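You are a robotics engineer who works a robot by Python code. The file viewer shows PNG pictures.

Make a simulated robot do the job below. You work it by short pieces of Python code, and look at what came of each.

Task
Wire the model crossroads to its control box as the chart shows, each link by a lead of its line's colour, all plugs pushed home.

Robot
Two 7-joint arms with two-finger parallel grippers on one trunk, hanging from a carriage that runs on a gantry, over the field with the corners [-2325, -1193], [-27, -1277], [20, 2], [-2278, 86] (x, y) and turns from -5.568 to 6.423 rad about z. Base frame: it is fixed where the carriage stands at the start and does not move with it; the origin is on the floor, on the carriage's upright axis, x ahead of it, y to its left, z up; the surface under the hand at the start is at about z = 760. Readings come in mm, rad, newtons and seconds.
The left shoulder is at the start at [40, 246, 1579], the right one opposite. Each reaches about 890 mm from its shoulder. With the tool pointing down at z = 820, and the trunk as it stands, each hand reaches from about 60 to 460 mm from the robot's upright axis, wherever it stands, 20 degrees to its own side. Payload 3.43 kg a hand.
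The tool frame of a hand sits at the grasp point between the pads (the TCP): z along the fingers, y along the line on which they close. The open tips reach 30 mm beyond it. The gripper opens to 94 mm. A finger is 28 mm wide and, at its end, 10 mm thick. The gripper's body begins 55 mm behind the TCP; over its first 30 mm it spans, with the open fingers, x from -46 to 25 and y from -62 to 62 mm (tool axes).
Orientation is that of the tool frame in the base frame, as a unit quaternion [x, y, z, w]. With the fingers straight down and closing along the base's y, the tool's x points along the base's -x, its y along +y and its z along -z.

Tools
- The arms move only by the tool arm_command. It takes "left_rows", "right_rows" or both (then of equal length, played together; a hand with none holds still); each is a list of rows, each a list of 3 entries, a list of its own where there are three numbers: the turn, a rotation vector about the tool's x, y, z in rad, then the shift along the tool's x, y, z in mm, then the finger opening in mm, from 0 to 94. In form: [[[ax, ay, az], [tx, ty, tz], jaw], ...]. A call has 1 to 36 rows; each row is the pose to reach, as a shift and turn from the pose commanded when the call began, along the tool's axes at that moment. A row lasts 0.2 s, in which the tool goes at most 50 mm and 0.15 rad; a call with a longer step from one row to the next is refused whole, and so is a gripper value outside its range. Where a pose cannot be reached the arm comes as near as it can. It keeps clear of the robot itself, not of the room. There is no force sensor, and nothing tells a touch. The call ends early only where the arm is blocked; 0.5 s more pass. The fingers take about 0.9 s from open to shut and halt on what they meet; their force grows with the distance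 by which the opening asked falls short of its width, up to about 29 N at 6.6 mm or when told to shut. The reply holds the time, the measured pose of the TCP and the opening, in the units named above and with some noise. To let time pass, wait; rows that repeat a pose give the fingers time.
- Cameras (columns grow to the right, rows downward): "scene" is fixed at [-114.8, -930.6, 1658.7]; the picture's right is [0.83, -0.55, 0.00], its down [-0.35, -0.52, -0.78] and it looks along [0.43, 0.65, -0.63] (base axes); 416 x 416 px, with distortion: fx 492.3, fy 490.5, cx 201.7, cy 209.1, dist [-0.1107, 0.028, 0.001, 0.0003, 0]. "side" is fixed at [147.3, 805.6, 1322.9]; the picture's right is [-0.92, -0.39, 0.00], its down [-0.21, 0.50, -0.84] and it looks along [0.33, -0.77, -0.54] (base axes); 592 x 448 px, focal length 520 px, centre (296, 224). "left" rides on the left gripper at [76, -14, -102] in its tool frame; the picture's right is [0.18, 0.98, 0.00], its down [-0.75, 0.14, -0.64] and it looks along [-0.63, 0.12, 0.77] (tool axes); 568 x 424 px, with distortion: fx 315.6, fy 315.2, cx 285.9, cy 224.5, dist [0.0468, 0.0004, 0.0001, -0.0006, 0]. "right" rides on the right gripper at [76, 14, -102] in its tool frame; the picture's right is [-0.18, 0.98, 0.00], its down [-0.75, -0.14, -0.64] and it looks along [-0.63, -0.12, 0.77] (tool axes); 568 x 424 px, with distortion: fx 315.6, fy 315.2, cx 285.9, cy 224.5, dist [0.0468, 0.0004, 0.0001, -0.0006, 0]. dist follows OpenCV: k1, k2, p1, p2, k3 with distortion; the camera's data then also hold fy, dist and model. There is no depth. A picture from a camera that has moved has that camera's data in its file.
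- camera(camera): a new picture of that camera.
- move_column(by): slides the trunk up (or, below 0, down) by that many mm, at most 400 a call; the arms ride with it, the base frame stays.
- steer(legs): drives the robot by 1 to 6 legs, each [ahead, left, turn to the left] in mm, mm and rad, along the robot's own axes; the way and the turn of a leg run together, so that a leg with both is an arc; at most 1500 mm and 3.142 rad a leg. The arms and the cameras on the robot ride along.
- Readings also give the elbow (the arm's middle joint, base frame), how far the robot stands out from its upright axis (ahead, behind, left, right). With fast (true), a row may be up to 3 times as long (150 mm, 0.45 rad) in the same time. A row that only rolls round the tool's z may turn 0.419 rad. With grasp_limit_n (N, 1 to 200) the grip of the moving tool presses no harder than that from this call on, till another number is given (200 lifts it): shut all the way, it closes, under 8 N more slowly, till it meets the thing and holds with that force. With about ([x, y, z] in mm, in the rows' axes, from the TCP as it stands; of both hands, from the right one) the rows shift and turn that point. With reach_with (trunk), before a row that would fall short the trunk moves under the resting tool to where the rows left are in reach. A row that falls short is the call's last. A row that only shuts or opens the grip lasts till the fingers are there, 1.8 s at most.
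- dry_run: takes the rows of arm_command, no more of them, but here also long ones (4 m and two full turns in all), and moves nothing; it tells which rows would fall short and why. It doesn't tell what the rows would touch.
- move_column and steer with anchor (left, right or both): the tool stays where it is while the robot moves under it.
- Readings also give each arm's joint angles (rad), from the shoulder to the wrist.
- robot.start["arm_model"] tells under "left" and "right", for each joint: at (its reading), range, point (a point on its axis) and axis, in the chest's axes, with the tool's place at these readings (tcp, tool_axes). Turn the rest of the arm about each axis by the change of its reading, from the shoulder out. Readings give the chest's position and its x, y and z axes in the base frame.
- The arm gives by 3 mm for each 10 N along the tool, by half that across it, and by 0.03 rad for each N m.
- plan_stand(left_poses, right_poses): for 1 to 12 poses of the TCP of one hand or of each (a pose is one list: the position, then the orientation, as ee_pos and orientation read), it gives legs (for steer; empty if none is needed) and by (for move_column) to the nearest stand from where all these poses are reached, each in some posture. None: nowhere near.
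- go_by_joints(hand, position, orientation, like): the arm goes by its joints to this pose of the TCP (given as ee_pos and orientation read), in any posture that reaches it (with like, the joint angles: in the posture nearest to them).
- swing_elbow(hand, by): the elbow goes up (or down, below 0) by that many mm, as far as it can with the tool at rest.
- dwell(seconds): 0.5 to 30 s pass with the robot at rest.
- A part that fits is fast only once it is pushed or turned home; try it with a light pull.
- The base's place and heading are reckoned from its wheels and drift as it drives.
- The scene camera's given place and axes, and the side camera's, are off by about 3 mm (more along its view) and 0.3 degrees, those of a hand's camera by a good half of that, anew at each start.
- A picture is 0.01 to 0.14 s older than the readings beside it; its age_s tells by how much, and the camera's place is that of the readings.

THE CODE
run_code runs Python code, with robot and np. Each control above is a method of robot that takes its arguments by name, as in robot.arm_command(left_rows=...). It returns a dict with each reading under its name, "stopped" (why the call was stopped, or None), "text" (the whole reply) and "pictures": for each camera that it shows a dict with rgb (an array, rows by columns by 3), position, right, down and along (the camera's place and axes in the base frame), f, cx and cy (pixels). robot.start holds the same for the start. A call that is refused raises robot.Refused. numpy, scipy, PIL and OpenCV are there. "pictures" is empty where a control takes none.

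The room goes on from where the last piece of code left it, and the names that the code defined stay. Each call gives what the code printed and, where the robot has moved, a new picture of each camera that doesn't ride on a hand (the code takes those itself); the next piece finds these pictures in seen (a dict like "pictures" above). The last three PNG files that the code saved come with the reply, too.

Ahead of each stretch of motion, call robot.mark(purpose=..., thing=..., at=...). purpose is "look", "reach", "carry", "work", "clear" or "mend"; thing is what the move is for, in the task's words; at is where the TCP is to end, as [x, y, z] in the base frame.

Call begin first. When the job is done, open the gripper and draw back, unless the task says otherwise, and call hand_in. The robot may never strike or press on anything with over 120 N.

Request:
begin()

```text
The code runs in /workdir/runs/start0.
clock: 0.0
left_ee_pos: [260.7, 293.3, 1107.6]
left_orientation: [0.0, 1.0, 0.0, 0.001]
left_grip_width: 94.2
left_joint angles: [-0.501, -0.051, 0.134, 2.243, 0.122, -1.74, -0.264]
left_elbow: [-94.9, 233.1, 1266.7]
right_ee_pos: [528.2, -18.3, 1072.2]
right_orientation: [0.0, 1.0, 0.0, 0.0]
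right_grip_width: 93.9
right_joint angles: [0.421, -0.183, -0.386, 1.127, -0.073, -1.583, 0.499]
right_elbow: [201.8, -173.4, 1287.0]
trunk travel left (down, up): [-732.0, 49.0]
robot x, y, heading: [-1.2, 2.5, -0.001]
stands out: [581.0, 162.0, 355.0, 313.0]
chest position: [-0.7, 0.4, 1578.7]
chest axes: [[1.0, 0.0, 0.0], [0.0, 1.0, 0.0], [0.0, 0.0, 1.0]]
at 0 s; pictures: scene, side
```

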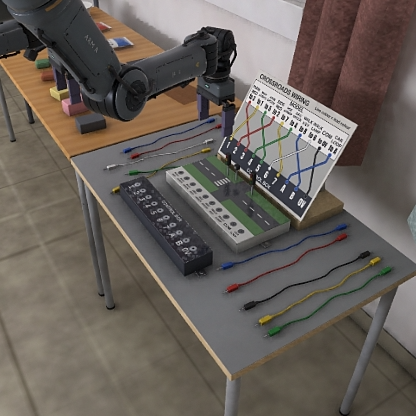

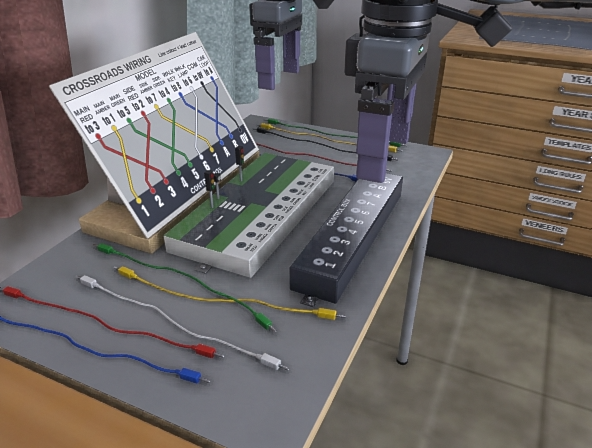

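```python
from PIL import Image
import cv2, json
print(robot.start.keys())
print(robot.start['arm_model'])
P={}
for c in ['scene','side','left','right']:
    r=robot.camera(camera=c)
    P[c]=r['pictures'][c]
    print(c,{k:v for k,v in P[c].items() if k!='rgb'})
def save(p,name,s=2,crop=None):
    im=p['rgb'] if isinstance(p,dict) else p
    if crop: im=im[crop[1]:crop[3],crop[0]:crop[2]]
    Image.fromarray(cv2.resize(im,None,fx=s,fy=s,interpolation=cv2.INTER_CUBIC)).save(name)
save(P['left'],'l.png');save(P['right'],'r.png');save(P['side'],'s.png',4,(30,20,330,270))
print(r['text'])
```

```text
dict_keys(['stopped', 'text', 'clock', 'left_ee_pos', 'left_orientation', 'left_grip_width', 'left_joint angles', 'left_elbow', 'right_ee_pos', 'right_orientation', 'right_grip_width', 'right_joint angles', 'right_elbow', 'trunk travel left (down, up)', 'robot x, y, heading', 'stands out', 'chest position', 'chest axes', 'pictures', 'arm_model'])
{'left': {'at': [-0.50161, -0.05044, 0.13439, 2.24205, 0.12252, -1.73974, -0.26285], 'range': [[-1.15192, 2.96706], [-0.40143, 2.56563], [-2.56563, 2.56563], [0.03491, 2.51327], [-1.46608, 1.46608], [-2.00713, 2.00713], [-3.00197, 3.00197]], 'point': [[40.0, 173.2, 0.0], [40.0, 246.2, 0.0], [-8.8, 241.1, -89.0], [-95.6, 233.3, -311.8], [185.9, 273.2, -295.3], [260.3, 293.2, -282.2], [260.3, 293.2, -337.2]], 'axis': [[0.0, -1.0, 0.0], [0.8768, 0.0, -0.4808], [0.4802, 0.0504, 0.8757], [0.1415, -0.9897, -0.0206], [-0.1624, -0.0437, 0.9857], [0.2597, -0.9657, 0.0], [0.0, 0.0, 1.0]], 'slides': [False, False, False, False, False, False, False], 'tcp': [260.3, 293.2, -472.2], 'tool_axes': [[-1.0, 0.0001, 0.0], [0.0001, 1.0, 0.0], [0.0, 0.0, -1.0]]}, 'right': {'at': [0.41993, -0.18326, -0.38519, 1.12766, -0.074, -1.58371, 0.49864], 'range': [[-1.15192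, 2.96706], [-0.40143, 2.56563], [-2.56563, 2.56563], [0.03491, 2.51327], [-1.46608, 1.46608], [-2.00713, 2.00713], [-3.00197, 3.00197]], 'point': [[40.0, -173.2, 0.0], [40.0, -246.2, 0.0], [80.7, -227.7, -91.2], [201.4, -172.9, -290.4], [459.6, -56.1, -318.0], [528.3, -18.8, -317.0], [528.3, -18.8, -372.0]], 'axis': [[0.0, -1.0, 0.0], [-0.9131, 0.0, -0.4077], [0.4009, 0.1822, -0.8978], [0.4119, -0.9112, -0.001], [0.0113, 0.0062, -0.9999], [0.4781, -0.8783, 0.0], [0.0, 0.0, -1.0]], 'slides': [False, False, False, False, False, False, False], 'tcp': [528.3, -18.8, -507.0], 'tool_axes': [[-1.0, 0.0002, 0.0], [0.0002, 1.0, 0.0], [0.0, 0.0, -1.0]]}}
scene {'position': array([-114.8, -930.6, 1658.7]), 'right': array([ 0.8341, -0.5516,  0.    ]), 'down': array([-0.3455, -0.5225, -0.7795]), 'along': array([ 0.4299,  0.6502, -0.6264]), 'f': 492.3, 'cx': 201.7, 'cy': 209.1, 'fy': 490.5, 'dist': array([-0.1107,  0.028 ,  0.001 ,  0.0003,  0.    ]), 'model': 'radial', 'age_s': 0.031}
side {'position': array([ 147.3,  805.6, 1322.9]), 'right': array([-0.9208, -0.3901,  0.    ]), 'down': array([-0.2108,  0.4974, -0.8415]), 'along': array([ 0.3283, -0.7748, -0.5402]), 'f': 520.2, 'cx': 296.0, 'cy': 224.0, 'age_s': 0.042}
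left {'position': array([ 183.1,  277. , 1208.2]), 'right': array([-0.1848,  0.9828,  0.0017]), 'down': array([0.7527, 0.1404, 0.6432]), 'along': array([ 0.632 ,  0.1202, -0.7657]), 'f': 315.6, 'cx': 285.9, 'cy': 224.5, 'fy': 315.2, 'dist': array([ 0.0468,  0.0004,  0.0001, -0.0006,  0.    ]), 'model': 'radial', 'age_s': 0.016}
right {'position': array([ 451.6,   -5.1, 1173.4]), 'right': array([ 1.836e-01,  9.830e-01, -4.000e-04]), 'down': array([ 0.7541, -0.1406,  0.6416]), 'along': array([ 0.6306, -0.1181, -0.767 ]), 'f': 315.6, 'cx': 285.9, 'cy': 224.5, 'fy': 315.2, 'dist': array([ 0.0468,  0.0004,  0.0001, -0.0006,  0.    ]), 'model': 'radial', 'age_s': 0.023}
taken
at 0 s; pictures: l.png, r.png, s.png
```

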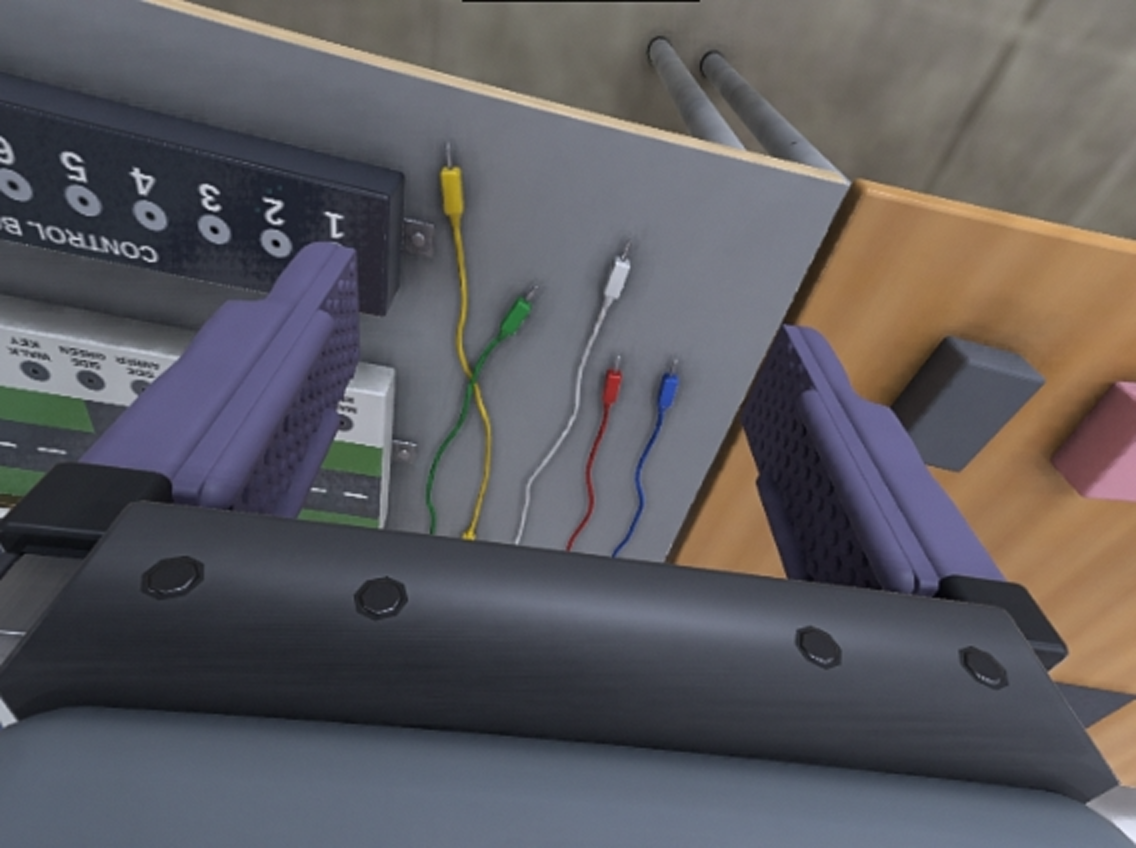

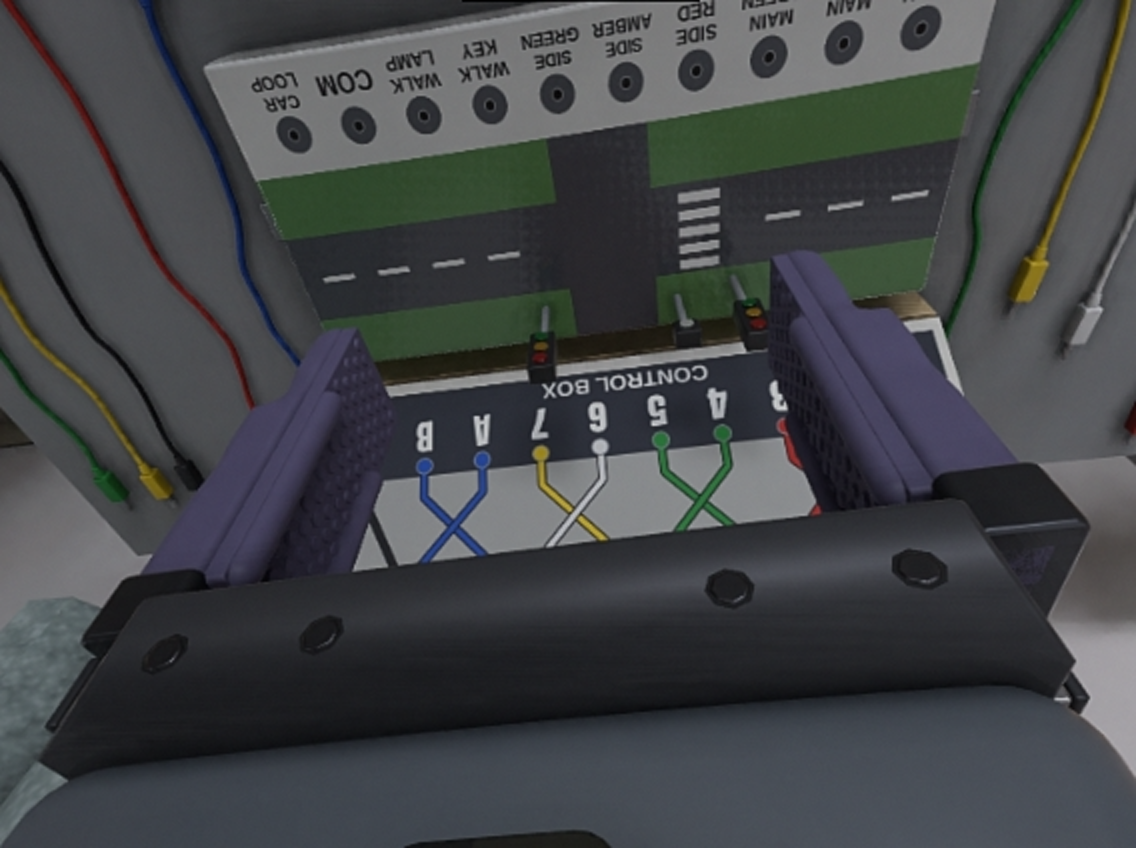

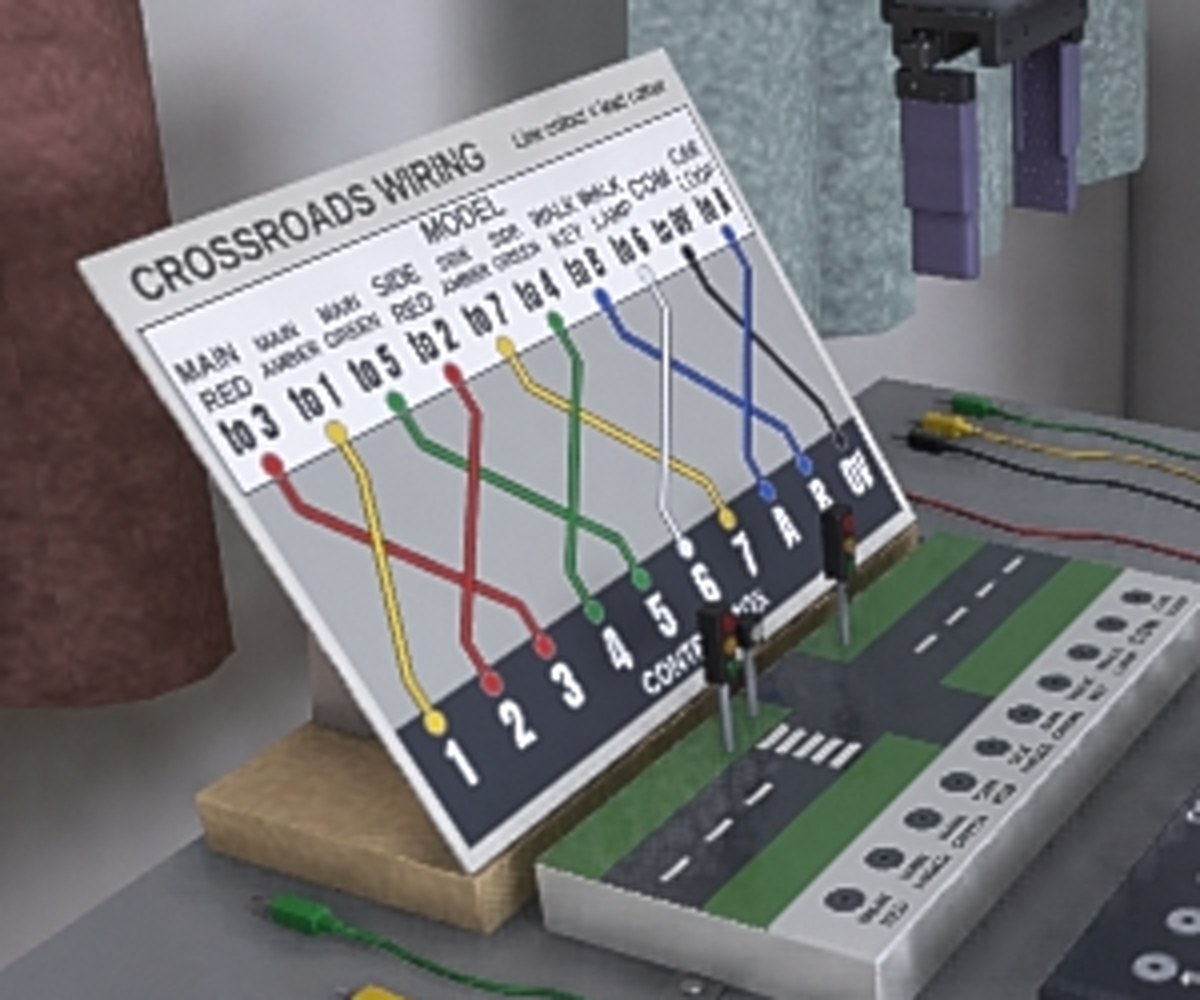

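```python
import time
from scipy.spatial.transform import Rotation as Rot
def snap(c,n=4):
    ps=[];rs=[]
    for i in range(n):
        r=robot.camera(camera=c); ps.append(r['pictures'][c]); rs.append(r)
    p=dict(ps[-1])
    p['rgb']=np.clip(np.mean([q['rgb'].astype(float) for q in ps],0)+.5,0,255).astype(np.uint8)
    for k in ['position','right','down','along']:
        p[k]=np.mean([q[k] for q in ps],0)
    for h in ['left','right']:
        if h+'_ee_pos' in rs[0]:
            p[h+'_pos']=np.mean([r[h+'_ee_pos'] for r in rs],0)
            p[h+'_R']=Rot.from_quat([r[h+'_orientation'] for r in rs]).mean()
    return p
t=time.time()
r=robot.camera(camera='left'); print(r.keys())
for c in ['scene','side','left','right']:
    P[c]=snap(c,8)
print(time.time()-t)
P0=dict(P)
save(P['scene'],'a.png',4,(90,60,416,360))
save(P['side'],'b.png',3,(0,100,460,448))
save(P['left'],'c.png',5,(150,40,380,290))
```

```text
dict_keys(['stopped', 'text', 'taken', 'pictures'])
17.4267361164093
at 0 s; pictures: a.png, b.png, c.png
```

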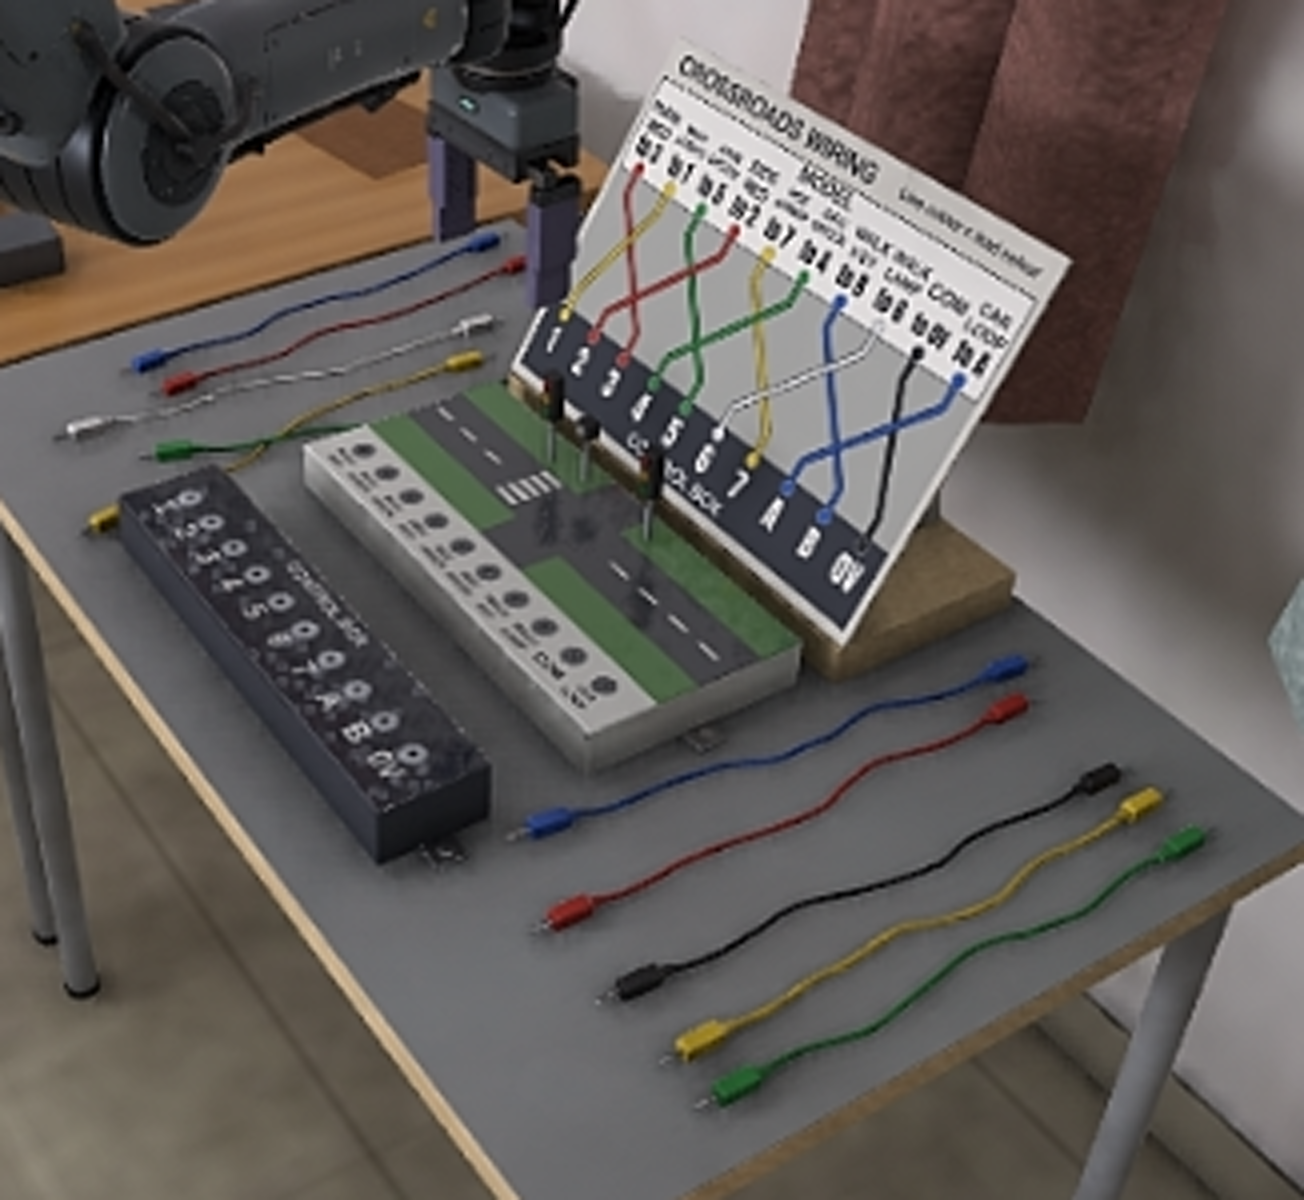

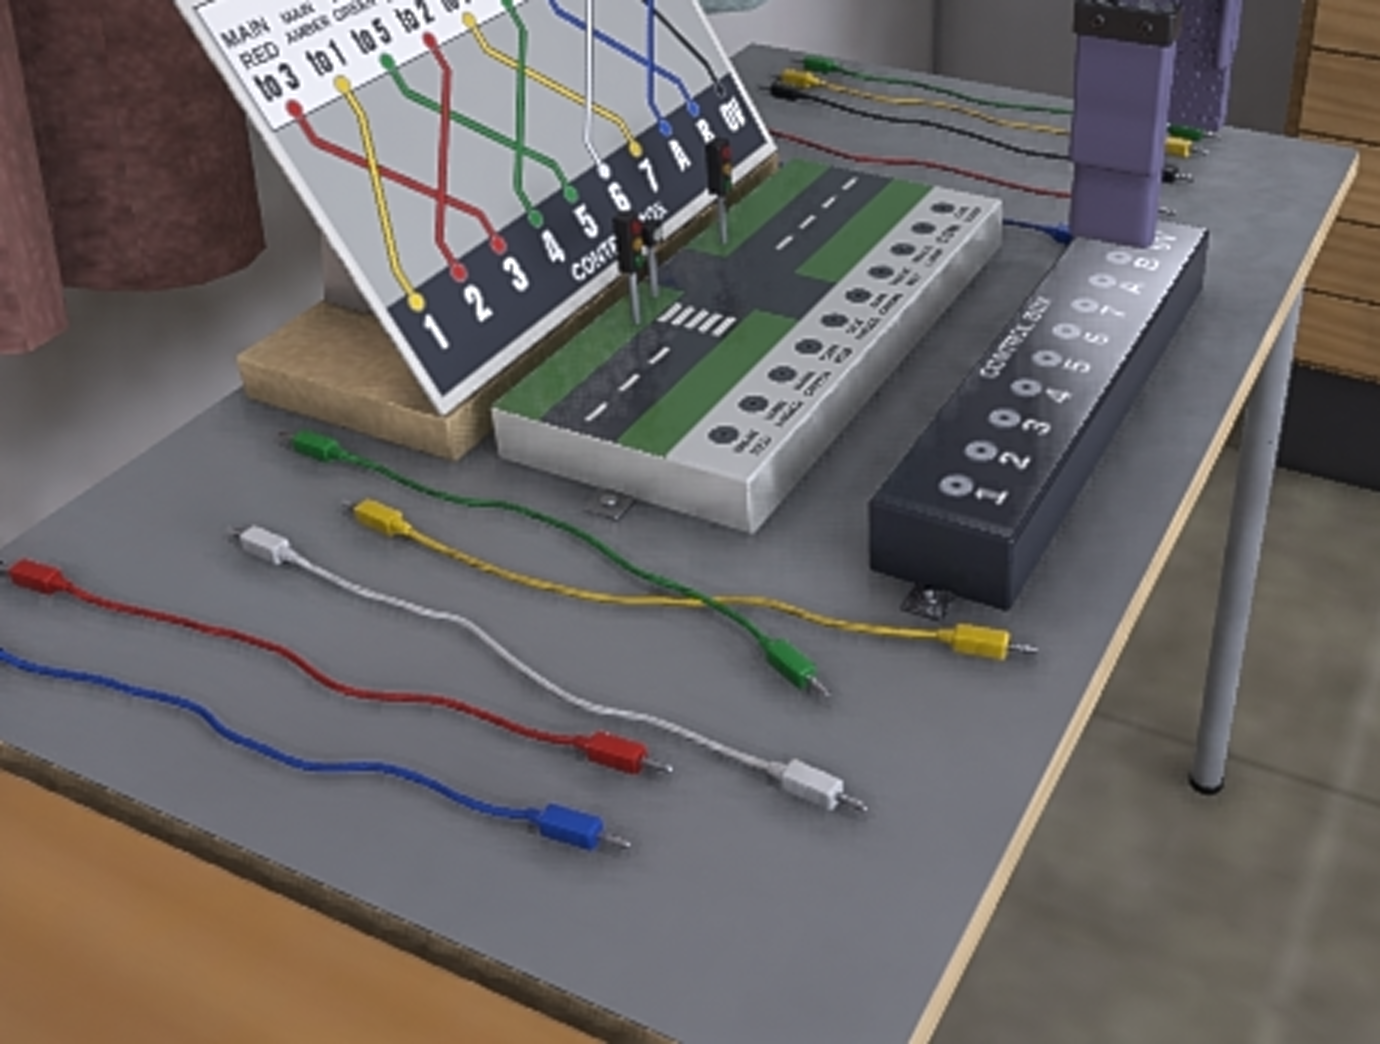

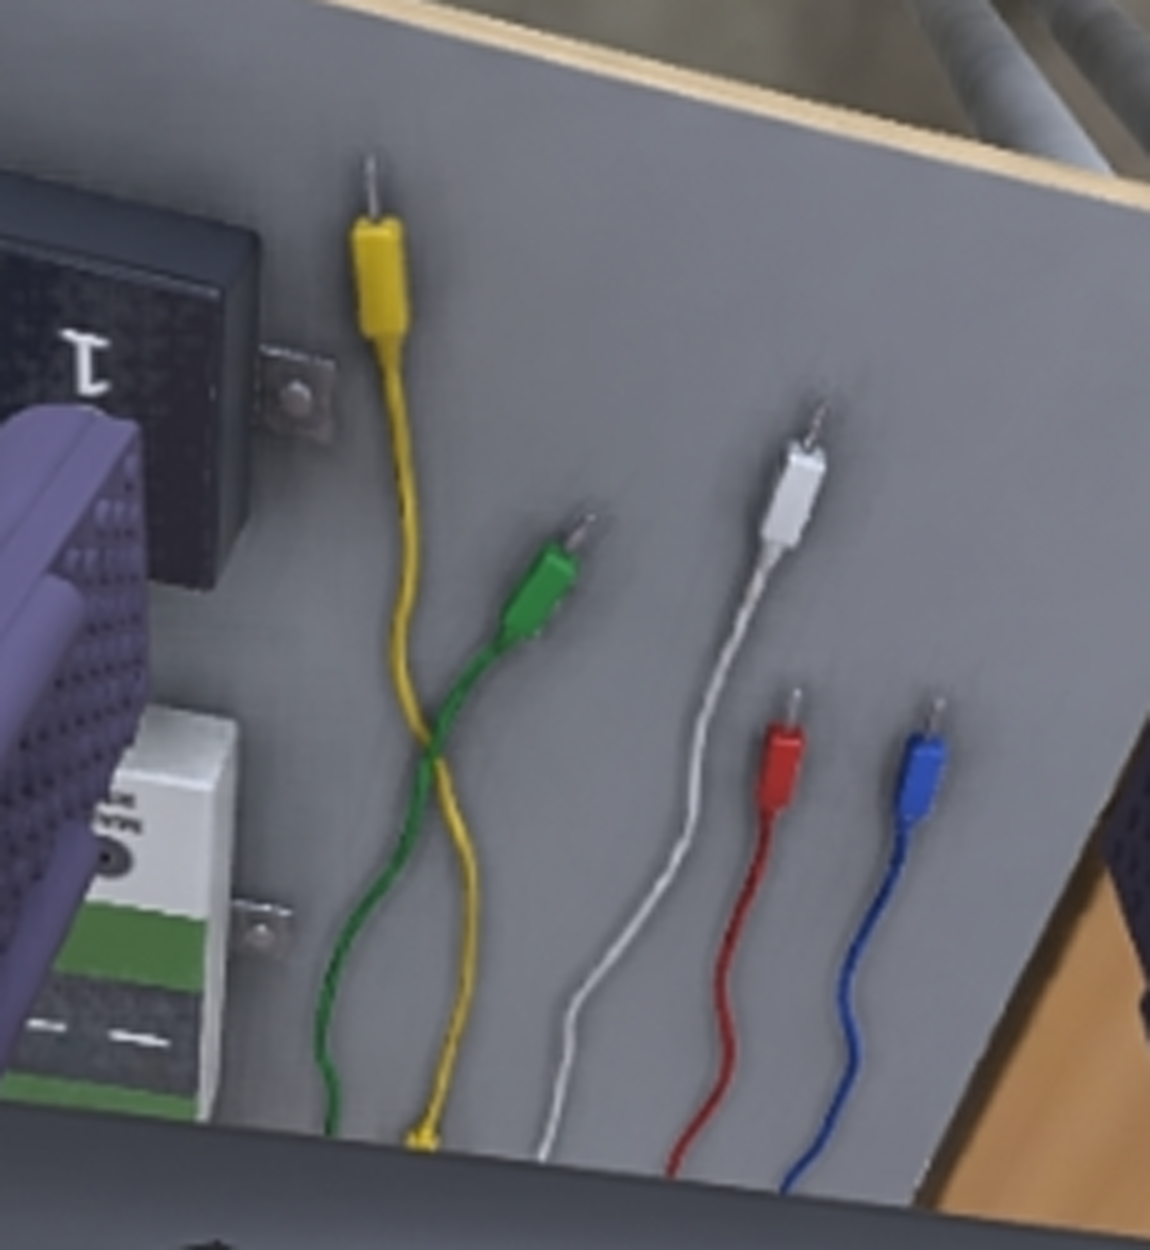

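```python
def KD(p):
    K=np.array([[p['f'],0,p['cx']],[0,p.get('fy',p['f']),p['cy']],[0,0,1.]])
    return K,np.array(p.get('dist',np.zeros(5)),float)
def Rc(p):
    M=np.array([p['right'],p['down'],p['along']],float)
    u,s,v=np.linalg.svd(M); return u@v
def proj(p,X):
    X=np.atleast_2d(np.array(X,float)); K,D=KD(p)
    c=(X-p['position'])@Rc(p).T
    x=c[:,0]/c[:,2];y=c[:,1]/c[:,2];r2=x*x+y*y
    k=1+D[0]*r2+D[1]*r2*r2+D[4]*r2**3
    xd=x*k+2*D[2]*x*y+D[3]*(r2+2*x*x); yd=y*k+D[2]*(r2+2*y*y)+2*D[3]*x*y
    return np.c_[K[0,0]*xd+K[0,2],K[1,1]*yd+K[1,2]]
def ray(p,uv):
    K,D=KD(p); uv=np.atleast_2d(np.array(uv,float))
    n=cv2.undistortPoints(uv.reshape(-1,1,2),K,D).reshape(-1,2)
    d=np.c_[n,np.ones(len(n))]@Rc(p)
    return d/np.linalg.norm(d,axis=1)[:,None]
def onz(p,uv,z):
    d=ray(p,uv); t=(z-p['position'][2])/d[:,2]
    return p['position']+d*t[:,None]
def tri(obs):
    A=np.zeros((3,3));b=np.zeros(3)
    for p,uv in obs:
        d=ray(p,uv)[0];M=np.eye(3)-np.outer(d,d);A+=M;b+=M@p['position']
    X=np.linalg.solve(A,b)
    return X,[np.round(proj(p,X)[0]-uv,1) for p,uv in obs]
def un(uv,s,o=(0,0)):
    return (np.array(uv,float)+.5)/s-.5+np.array(o)
np.set_printoptions(precision=2,suppress=True,linewidth=160)
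mod_scene=un([(364,451),(387,473),(412,497),(437,521),(462,546),(488,573),(515,599),(544,627),(573,656),(604,685)],4,(90,60))
mod_side=un([(723,434),(753,403),(782,374),(809,346),(834,320),(858,296),(881,272),(903,250),(924,228),(943,208)],3,(0,100))
mod_r=un([(921,28),(843,43),(768,57),(696,70),(625,82),(557,93),(489,104),(423,115),(358,125),(294,134)],2)
for i in range(10):
    print('M',i,*tri([(P['scene'],mod_scene[i]),(P['side'],mod_side[i]),(P['right'],mod_r[i])]))
box_scene=un([(189,498),(210,522),(233,548),(257,574),(281,601),(305,630),(330,659),(356,690),(384,721),(412,754)],4,(90,60))
box_side=un([(956,486),(981,451),(1004,418),(1026,387),(1046,358),(1066,331),(1085,306),(1102,281),(1119,258)],3,(0,100))
box_l=un([(0,0),(276,242),(213,229),(149,215),(83,200),(14,185)],2)
for i in range(9):
    o=[(P['scene'],box_scene[i]),(P['side'],box_side[i])]
    if 0<i<6:o.append((P['left'],box_l[i]))
    print('B',i,*tri(o))
# plugs (body centres)
pl={'Lblue_n':((147,361),(571,827),(921,780)),'Lred_n':((179,382),(614,752),(781,770)),'Lwhite_n':((84,428),(812,786),(793,497)),'Lgreen_n':((173,451),(790,661),(538,593)),'Lyel_n':((103,518),(980,642),(381,278))}
for k,(a,b,c) in pl.items():
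    print(k,*tri([(P['scene'],un(a,4,(90,60))),(P['side'],un(b,3,(0,100))),(P['left'],un(c,5,(150,40)))]))
pl={'Lwhite_f':((476,324),(263,545)),'Lyel_f':((463,361),(378,518)),'Lred_f':((515,264),(36,576)),'Rgreen_f':((1182,843),(817,65)),'Ryel_f':((1140,804),(797,79)),'Rblk_f':((1099,778),(785,91))}
for k,(a,b) in pl.items():
    print(k,*tri([(P['scene'],un(a,4,(90,60))),(P['side'],un(b,3,(0,100)))]))
```

```text
M 0 [527.11 153.45 797.22] [array([ 0.9, -0.9]), array([1.1, 1.3]), array([-0.1, -1.2])]
M 1 [525.71 117.56 797.53] [array([ 0.9, -0.8]), array([1.1, 1.1]), array([ 0.3, -1.1])]
M 2 [524.47  81.25 797.24] [array([ 0.8, -0.8]), array([0.9, 1. ]), array([-0.1, -0.8])]
M 3 [523.07  45.33 797.57] [array([ 0.7, -0.8]), array([0.9, 1. ]), array([-0.3, -0.7])]
M 4 [521.56   9.5  797.63] [array([ 0.8, -0.8]), array([1., 1.]), array([ 0.1, -0.6])]
M 5 [520.04 -26.16 796.99] [array([ 0.9, -0.9]), array([1.1, 1.1]), array([-0.1, -0.5])]
M 6 [518.45 -62.06 797.7 ] [array([ 0.9, -0.8]), array([1.1, 0.9]), array([ 0.2, -0.5])]
M 7 [517.26 -98.11 797.48] [array([ 0.8, -0.8]), array([0.9, 0.8]), array([ 0.1, -0.5])]
M 8 [ 515.67 -134.02  797.84] [array([ 0.9, -0.9]), array([0.9, 0.9]), array([-0.2, -0.6])]
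M 9 [ 514.57 -169.52  797.93] [array([ 0.7, -0.8]), array([0.9, 0.9]), array([-0., -0.])]
B 0 [378.59 159.29 807.18] [array([ 0.8, -0.7]), array([1.5, 1.1])]
B 1 [377.11 122.39 807.97] [array([ 1. , -0.5]), array([1.7, 0.5]), array([ 0.9, -0. ])]
B 2 [376.17  85.55 807.9 ] [array([ 1. , -0.6]), array([1.7, 0.4]), array([ 1.2, -0. ])]
B 3 [375.13  49.34 808.03] [array([ 0.9, -0.5]), array([1.6, 0.4]), array([1.2, 0.2])]
B 4 [373.99  13.64 808.05] [array([ 0.8, -0.5]), array([1.6, 0.4]), array([1.2, 0.6])]
B 5 [372.52 -22.15 807.87] [array([ 0.9, -0.6]), array([1.5, 0.5]), array([1.1, 0.2])]
B 6 [371.13 -56.64 807.33] [array([ 0.8, -0.6]), array([1.1, 0.8])]
B 7 [369.83 -92.7  807.36] [array([ 0.9, -0.8]), array([1.3, 0.9])]
B 8 [ 368.61 -128.59  807.47] [array([ 0.8, -0.7]), array([1.1, 0.8])]
Lblue_n [468.14 414.72 764.69] [array([ 1. , -0.9]), array([1.2, 0.9]), array([ 0.4, -1.4])]
Lred_n [474.04 367.51 764.99] [array([ 0.8, -0.6]), array([1.3, 0.7]), array([ 0.4, -0.6])]
Lwhite_n [377.76 349.11 764.21] [array([ 1. , -0.6]), array([1.4, 0.7]), array([ 0.6, -1. ])]
Lgreen_n [423.27 278.3  764.87] [array([ 1. , -0.7]), array([1.6, 0.9]), array([ 0.4, -0.7])]
Lyel_n [337.53 225.86 764.76] [array([ 1.5, -0.7]), array([2.3, 0.7]), array([ 1.2, -0.8])]
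Lwhite_f [737.43 310.31 764.2 ] [array([ 0.6, -0.8]), array([1.5, 1.5])]
Lyel_f [693.49 265.09 764.25] [array([ 0.6, -0.8]), array([1.5, 1.5])]
Lred_f [830.03 381.43 764.81] [array([ 0.7, -1.2]), array([2.3, 2.2])]
Rgreen_f [ 757.57 -466.09  763.51] [array([ 1. , -1.3]), array([1. , 1.1])]
Ryel_f [ 760.54 -427.17  764.09] [array([ 0.8, -1. ]), array([0.8, 0.9])]
Rblk_f [ 756.82 -395.08  764.55] [array([ 0.9, -1.2]), array([1. , 1.1])]
at 0 s; pictures: none, as the robot has not moved
```

```python
save(P['side'],'a.png',5,(320,0,520,200))
save(P['side'],'b.png',8,(160,300,310,400))
save(P['right'],'c.png',5,(220,10,440,200))
```

```text
at 0 s; pictures: a.png, b.png, c.png
```

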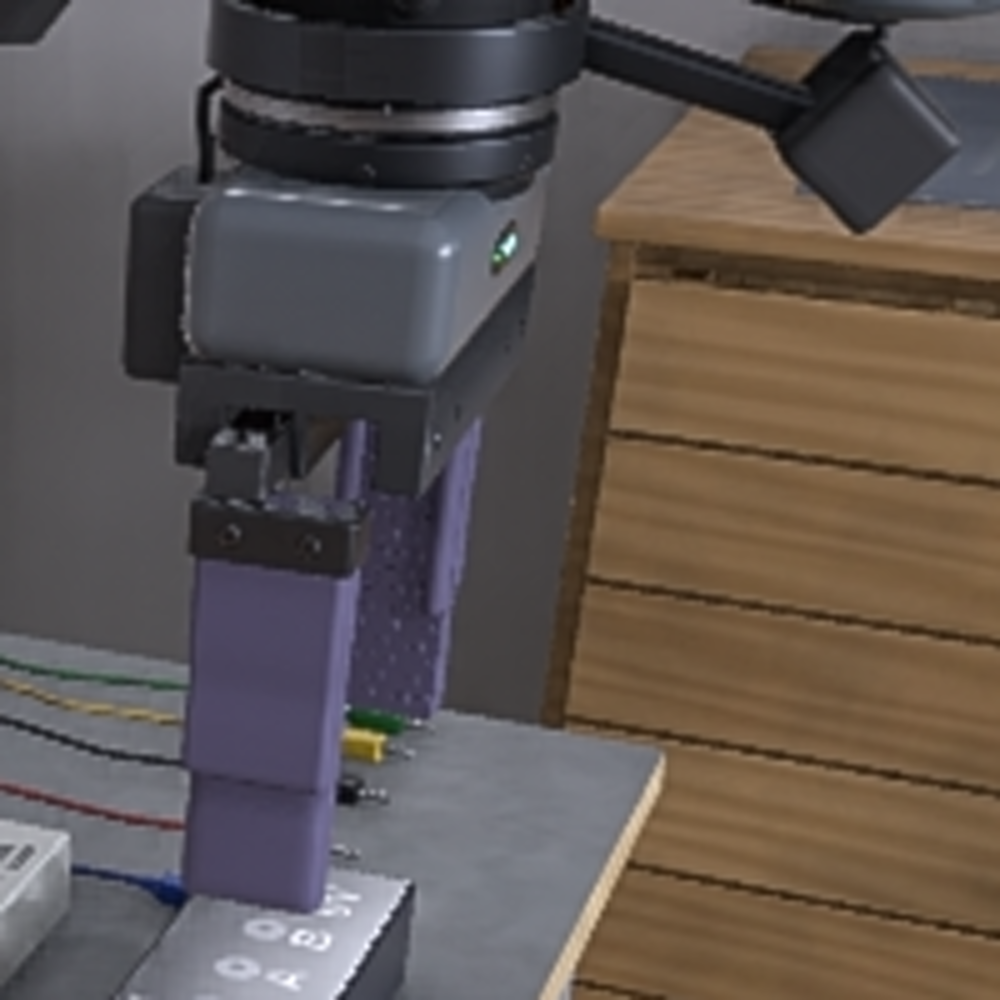

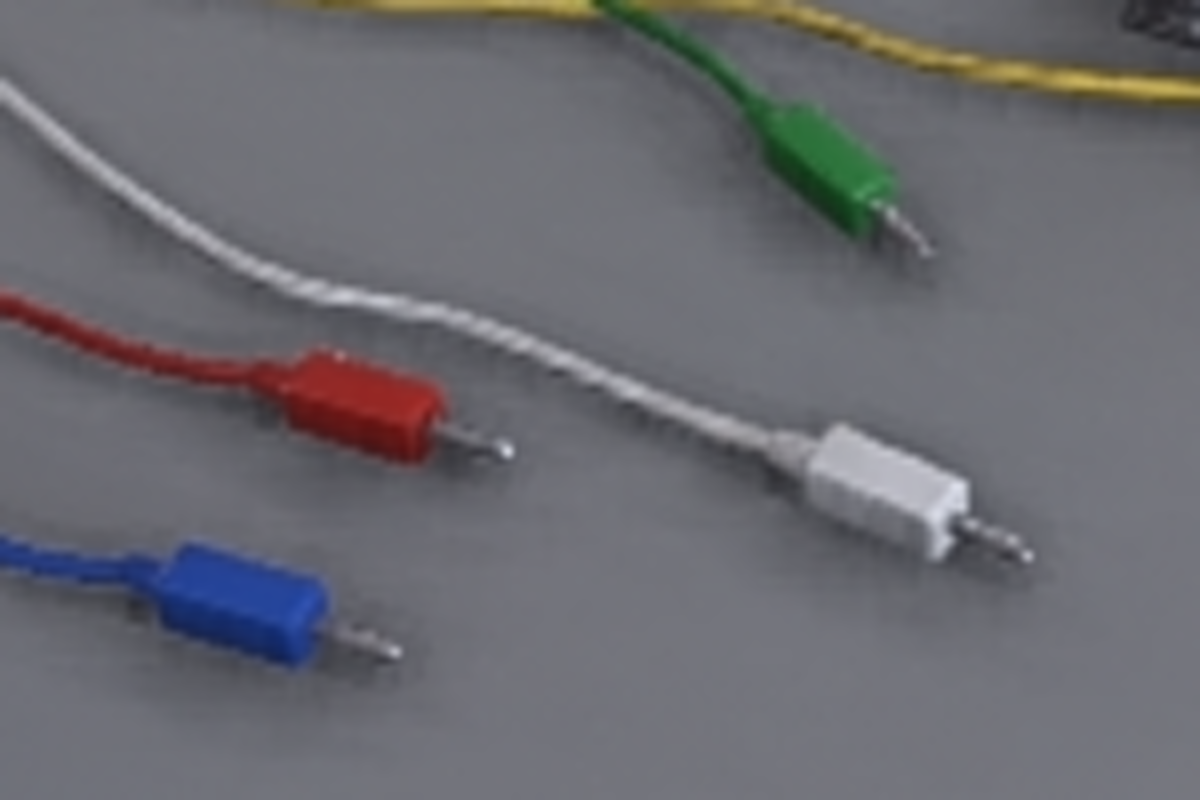

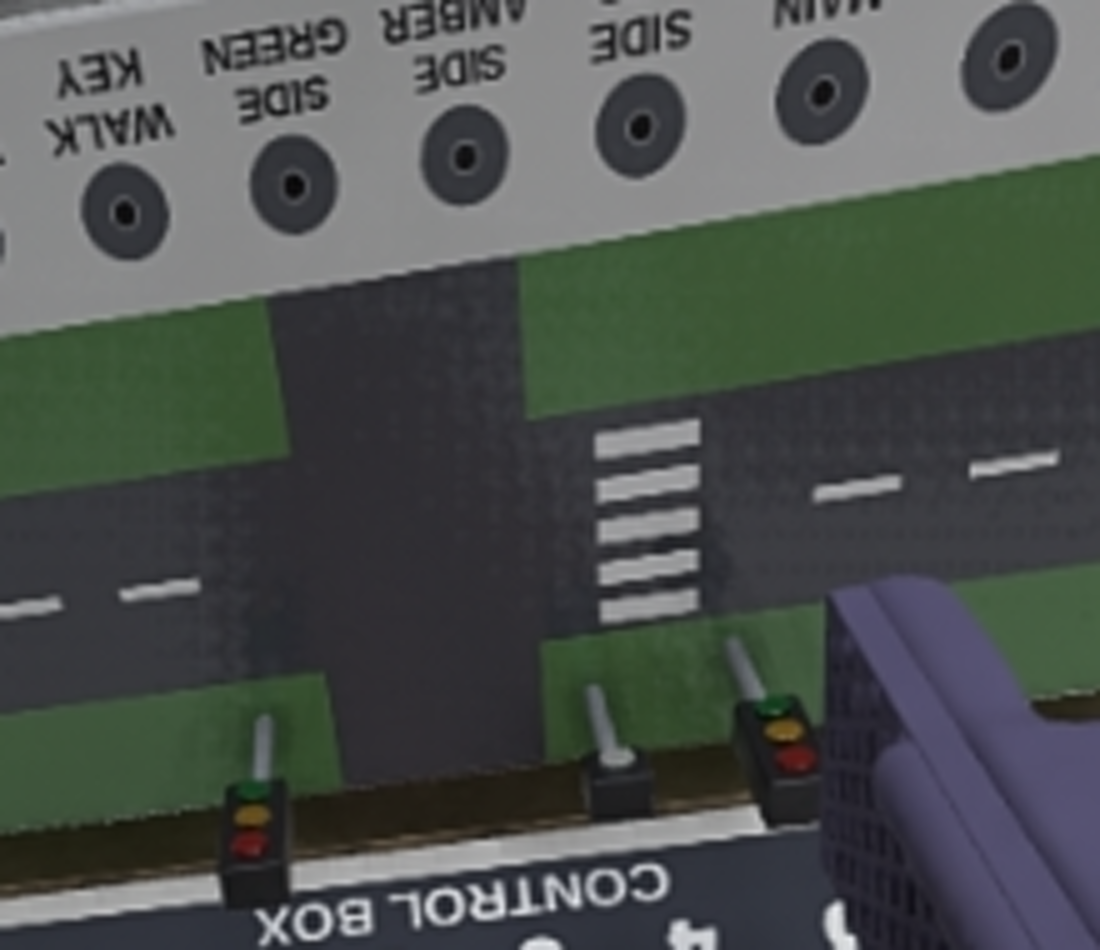

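```python
S=lambda uv:un(uv,4,(90,60)); D3=lambda uv:un(uv,3,(0,100)); D4=lambda uv:un(uv,4,(30,20)); R5=lambda uv:un(uv,5,(220,10))
for k,o in {
 'chartTL':[(P['scene'],S((683,38))),(P['side'],D4((78,262)))],
 'chartTR':[(P['scene'],S((1071,262))),(P['side'],D4((664,47)))],
 'chartBL':[(P['scene'],S((510,368))),(P['side'],D4((470,870)))],
 'chartBR':[(P['scene'],S((842,647))),(P['side'],D4((915,518)))],
 'post1top':[(P['scene'],S((554,380))),(P['side'],D4((718,607))),(P['right'],R5((790,812)))],
 'post2top':[(P['scene'],S((587,420))),(P['side'],D4((748,617))),(P['right'],R5((620,803)))],
 'post3top':[(P['scene'],S((652,457))),(P['side'],D4((838,508))),(P['right'],R5((255,890)))],
 'modNL':[(P['scene'],S((304,446))),(P['side'],D3((751,477)))],
 'modNR':[(P['scene'],S((588,737))),(P['side'],D3((1001,201)))],
 'modFR':[(P['scene'],S((801,645))),(P['side'],D3((797,160)))],
 'boxNL':[(P['scene'],S((119,495))),(P['side'],D3((1010,540)))],
 'boxFL':[(P['scene'],S((214,465))),(P['side'],D3((870,502)))],
 'boxNR':[(P['scene'],S((378,813))),(P['side'],D3((1208,228)))],
}.items(): print(k,*tri(o))
print('table', onz(P['side'],D3([(1357,153),(750,43),(915,1040),(0,742),(680,1040),(0,545)]),759))
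print('stand', onz(P['side'],D3([(458,460),(241,395)]),759), onz(P['scene'],S([(833,680),(1013,603)]),759))
for k,uv in {'blue':[(548,823),(1007,669)],'red':[(572,912),(1006,709)],'blk':[(639,982),(1099,778)],'yel':[(700,1039),(1140,804)],'grn':[(737,1085),(1182,843)]}.items():
    print(k,onz(P['scene'],S(uv),764).ravel())
print('Lgreen_f',onz(P['side'],D3((315,446)),764),'Lblue_f',onz(P['scene'],S((482,242)),764))
# camera housing in tool frame
Rl=Rot.from_quat(robot.start['left_orientation']); pl_=np.array(robot.start['left_ee_pos'])
def onplane(p,uv,X0,n):
    d=ray(p,uv); t=((np.array(X0)-p['position'])@n)/(d@n); return p['position']+d*t[:,None]
pts=un([(860,233),(960,148),(870,30),(777,145)],5,(320,0))
for yy in (0,-14): print(Rl.inv().apply(onplane(P['side'],pts,pl_+[0,yy,0],np.array([0,1,0]))-pl_))
pts=un([(185,898),(322,910),(188,775),(322,792),(195,560),(350,575)],5,(320,0))
print(Rl.inv().apply(onplane(P['side'],pts,pl_+[0,58,0],np.array([0,1,0]))-pl_))
```

```text
chartTL [ 846.71  188.74 1050.45] [array([ 0.4, -1.1]), array([1.4, 2. ])]
chartTR [ 828.83 -229.04 1051.92] [array([ 0.6, -1.4]), array([1. , 1.6])]
chartBL [693.91 195.79 793.87] [array([ 0.7, -1. ]), array([1.6, 1.7])]
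chartBR [ 679.12 -223.23  793.33] [array([ 0.9, -1.1]), array([1.1, 1.2])]
post1top [639.25  59.97 874.31] [array([ 1.4, -1.4]), array([1. , 1.2]), array([ 0.2, -3. ])]
post2top [644.71  26.72 853.06] [array([ 1. , -0.9]), array([0.8, 0.7]), array([ 0.5, -1.6])]
post3top [638.19 -58.33 874.6 ] [array([ 1.3, -1.9]), array([1.1, 1.8]), array([-0.8, -2. ])]
modNL [491.61 184.83 797.36] [array([ 0.8, -0.8]), array([1.6, 1.4])]
modNR [ 478.98 -201.53  795.05] [array([ 1.1, -1.2]), array([1.4, 1.2])]
modFR [ 653.94 -208.13  795.05] [array([ 0.6, -0.8]), array([0.8, 0.8])]
boxNL [336.44 191.49 806.94] [array([ 0.7, -0.5]), array([1.3, 0.9])]
boxFL [416.19 189.61 805.63] [array([ 0.9, -0.8]), array([1.9, 1.5])]
boxNR [ 322.06 -196.98  807.21] [array([ 1.1, -0.8]), array([1.3, 0.9])]
table [[ 256.82 -481.05  759.  ]
 [ 855.31 -510.08  759.  ]
 [ 286.96  449.21  759.  ]
 [ 759.84  473.77  759.  ]
 [ 373.84  486.02  759.  ]
 [ 886.33  362.15  759.  ]]
stand [[695.53 191.55 759.  ]
 [870.07 186.81 759.  ]] [[ 675.61 -220.73  759.  ]
 [ 845.03 -230.05  759.  ]]
blue [ 425.72 -228.03  764.    781.58 -283.97  764.  ]
red [ 393.56 -297.76  764.    750.14 -313.41  764.  ]
blk [ 393.7  -364.    764.    751.97 -396.51  764.  ]
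yel [ 396.83 -416.85  764.    755.96 -428.56  764.  ]
grn [ 393.54 -453.75  764.    751.24 -468.02  764.  ]
Lgreen_f [[780.93 219.23 764.  ]] Lblue_f [[822.   428.61 764.  ]]
[[  87.81   -0.    -96.92]
 [ 101.49   -0.   -112.8 ]
 [  82.8    -0.   -130.86]
 [  70.81   -0.   -110.67]]
[[  87.12  -14.    -93.68]
 [ 101.18  -14.   -109.99]
 [  81.98  -14.   -128.55]
 [  69.66  -14.   -107.81]]
[[-12.43  58.    30.92]
 [ 15.67  58.    27.77]
 [-13.64  58.     3.89]
 [ 13.26  58.     2.52]
 [-15.27  58.   -40.05]
 [ 14.32  58.   -41.55]]
at 0 s; pictures: none, as the robot has not moved
```

```python
from scipy.optimize import least_squares
AM=robot.start['arm_model']
def rotm(ax,a):
    x,y,z=ax;c=np.cos(a);s=np.sin(a);C=1-c
    return np.array([[c+x*x*C,x*y*C-z*s,x*z*C+y*s],[y*x*C+z*s,c+y*y*C,y*z*C-x*s],[z*x*C-y*s,z*y*C+x*s,c+z*z*C]])
MD={h:dict(q0=np.array(AM[h]['at']),rng=np.array(AM[h]['range']),pt=np.array(AM[h]['point']),ax=np.array([np.array(a)/np.linalg.norm(a) for a in AM[h]['axis']]),tcp=np.array(AM[h]['tcp']),R=np.array(AM[h]['tool_axes']).T) for h in AM}
def fk(h,q,ch=(0,0,1578.7,0),jac=False):
    m=MD[h];R=rotm((0,0,1),ch[3]);t=np.array(ch[:3],float);pts=[];axs=[]
    for i in range(7):
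        p=R@m['pt'][i]+t;a=R@m['ax'][i];pts.append(p);axs.append(a)
        Ri=rotm(a,q[i]-m['q0'][i]);R=Ri@R;t=Ri@(t-p)+p
    X=R@m['tcp']+t;Rt=R@m['R'];pts=np.array(pts);axs=np.array(axs)
    if jac: return X,Rt,pts,np.vstack([np.cross(axs,X-pts).T,axs.T*200])
    return X,Rt,pts
def ik(h,X,R,q,ch,it=60,mar=0.03):
    m=MD[h];q=np.array(q,float);lo=m['rng'][:,0]+mar;hi=m['rng'][:,1]-mar
    for k in range(it):
        x,r,pts,J=fk(h,q,ch,True)
        e=np.r_[X-x,200*cv2.Rodrigues(R@r.T)[0].ravel()]
        n=np.linalg.norm(e)
        if n<0.05:break
        if n>80:e*=80/n
        Jf=J.copy()
        for _ in range(3):
            dq=Jf.T@np.linalg.solve(Jf@Jf.T+np.eye(6)*60,e)
            b=((q<=lo)&(dq<0))|((q>=hi)&(dq>0))
            if not b.any():break
            Jf[:,b]=0
        q=np.clip(q+dq,lo,hi)
    return q,n
def toolR(az,tilt):
    # camera (tool +x) on the azimuth az side; tilt>0: fingers point toward az (camera up), tilt<0: hand leans toward az (camera low)
    u=np.array([np.cos(np.radians(az)),np.sin(np.radians(az)),0]);t=np.radians(tilt)
    z=u*np.sin(t)+np.array([0,0,-np.cos(t)]);x=u*np.cos(t)+np.array([0,0,np.sin(t)])
    return np.c_[x,np.cross(z,x),z]
rng=np.random.default_rng(0)
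def reach(h,G,R,ch,n=12):
    X=np.array(G,float)-20*R[:,2];m=MD[h];best=None
    for k in range(n):
        q0=m['rng'][:,0]+(m['rng'][:,1]-m['rng'][:,0])*rng.uniform(.2,.8,7); q0[:4]=np.array([.5,.3,0,1.2])+rng.normal(0,.4,4)
        q,e=ik(h,X,R,np.clip(q0,m['rng'][:,0],m['rng'][:,1]),ch)
        if e<1:
            mg=np.minimum(q-m['rng'][:,0],m['rng'][:,1]-q).min()
            if best is None or mg>best[0]:best=(mg,q)
    return best
T={'Lfar_green':('left',(781,219,765),toolR(0,60)),'Lfar_blue':('left',(825,428,765),toolR(0,60)),'Lfar_red':('left',(830,381,765),toolR(0,60)),
'Lnear_blue':('left',(468,415,765),toolR(180,45)),'Lnear_blue60':('left',(468,415,765),toolR(180,60)),'Lnear_yel':('left',(338,226,765),toolR(180,45)),
'LA_M0':('left',(527,153,812),toolR(0,-30)),'LA_M2':('left',(524,81,812),toolR(30,-30)),'LA_M7':('left',(517,-98,812),toolR(0,-30)),'LA60_M7':('left',(517,-98,812),toolR(60,-30)),
'LC_M7':('left',(517,-98,812),toolR(180,-30)),'LB8':('left',(368,-128,822),toolR(180,-45)),'LB0':('left',(378,159,822),toolR(180,-45)),
'Rfar_green':('right',(755,-468,765),toolR(0,60)),'Rnear_green':('right',(394,-454,765),toolR(180,45)),'RA_M3':('right',(523,45,812),toolR(-20,-30)),'RA_M9':('right',(514,-170,812),toolR(0,-30)),'RB1':('right',(377,122,822),toolR(180,-45))}
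t=time.time()
for k,(h,G,R) in T.items():
    out=[]
    for z in (1400,1300,1200,1100):
        b=reach(h,G,R,(0,0,z,0),6); out.append('  -  ' if b is None else '%.2f '%b[0])
        if b is not None: bq=b[1]
    print(k.ljust(13),*out,bq)
print(time.time()-t)
```

```text
Lfar_green      -     -   0.85  0.94  [ 0.9   0.54 -1.05  1.24 -0.16 -0.69 -1.92]
Lfar_blue       -     -     -   0.73  [ 1.14  0.67 -1.34  0.77 -0.24 -0.13 -1.73]
Lfar_red        -     -     -   0.80  [ 1.18  0.63 -1.44  0.83 -0.21 -0.21 -1.63]
Lnear_blue      -     -     -     -   [ 1.18  0.63 -1.44  0.83 -0.21 -0.21 -1.63]
Lnear_blue60    -     -     -     -   [ 1.18  0.63 -1.44  0.83 -0.21 -0.21 -1.63]
Lnear_yel     0.06  0.03    -     -   [ 1.21  0.29 -2.14  1.   -1.44  0.58  2.2 ]
LA_M0           -   0.16    -     -   [ 0.94 -0.2  -0.24  0.27  0.95 -1.84  2.44]
LA_M2           -   0.14  0.11  0.03  [ 1.71  0.14 -2.04  0.96 -1.44  0.87 -0.31]
LA_M7           -     -     -     -   [ 1.71  0.14 -2.04  0.96 -1.44  0.87 -0.31]
LA60_M7         -   0.07  0.10  0.45  [ 1.67  0.05 -1.88  1.15 -0.98  0.64  0.73]
LC_M7         0.12  0.22  0.36  0.20  [ 0.61 -0.11 -0.9   1.66 -0.02 -1.8   0.92]
LB8           0.03  0.29  0.20    -   [ 0.87  0.02 -1.8   1.83  0.36 -1.81  1.45]
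LB0           0.71  0.38  0.12    -   [-0.2   0.36 -0.85  2.37  1.35 -1.03 -0.54]
Rfar_green      -     -   0.80  1.10  [ 0.94  0.93 -1.14  1.14 -0.25 -0.22 -1.78]
Rnear_green     -     -     -     -   [ 0.94  0.93 -1.14  1.14 -0.25 -0.22 -1.78]
RA_M3           -     -     -   0.04  [ 1.7  -0.36 -2.53  0.57 -1.23  1.4  -0.3 ]
RA_M9           -   0.06  0.07    -   [ 1.59 -0.01 -2.5   0.77 -1.37  1.02 -0.95]
RB1           0.22  0.40  0.23  0.03  [ 0.79  0.01 -1.46  1.99  0.   -1.98  1.46]
9.258052587509155
at 0 s; pictures: none, as the robot has not moved
```

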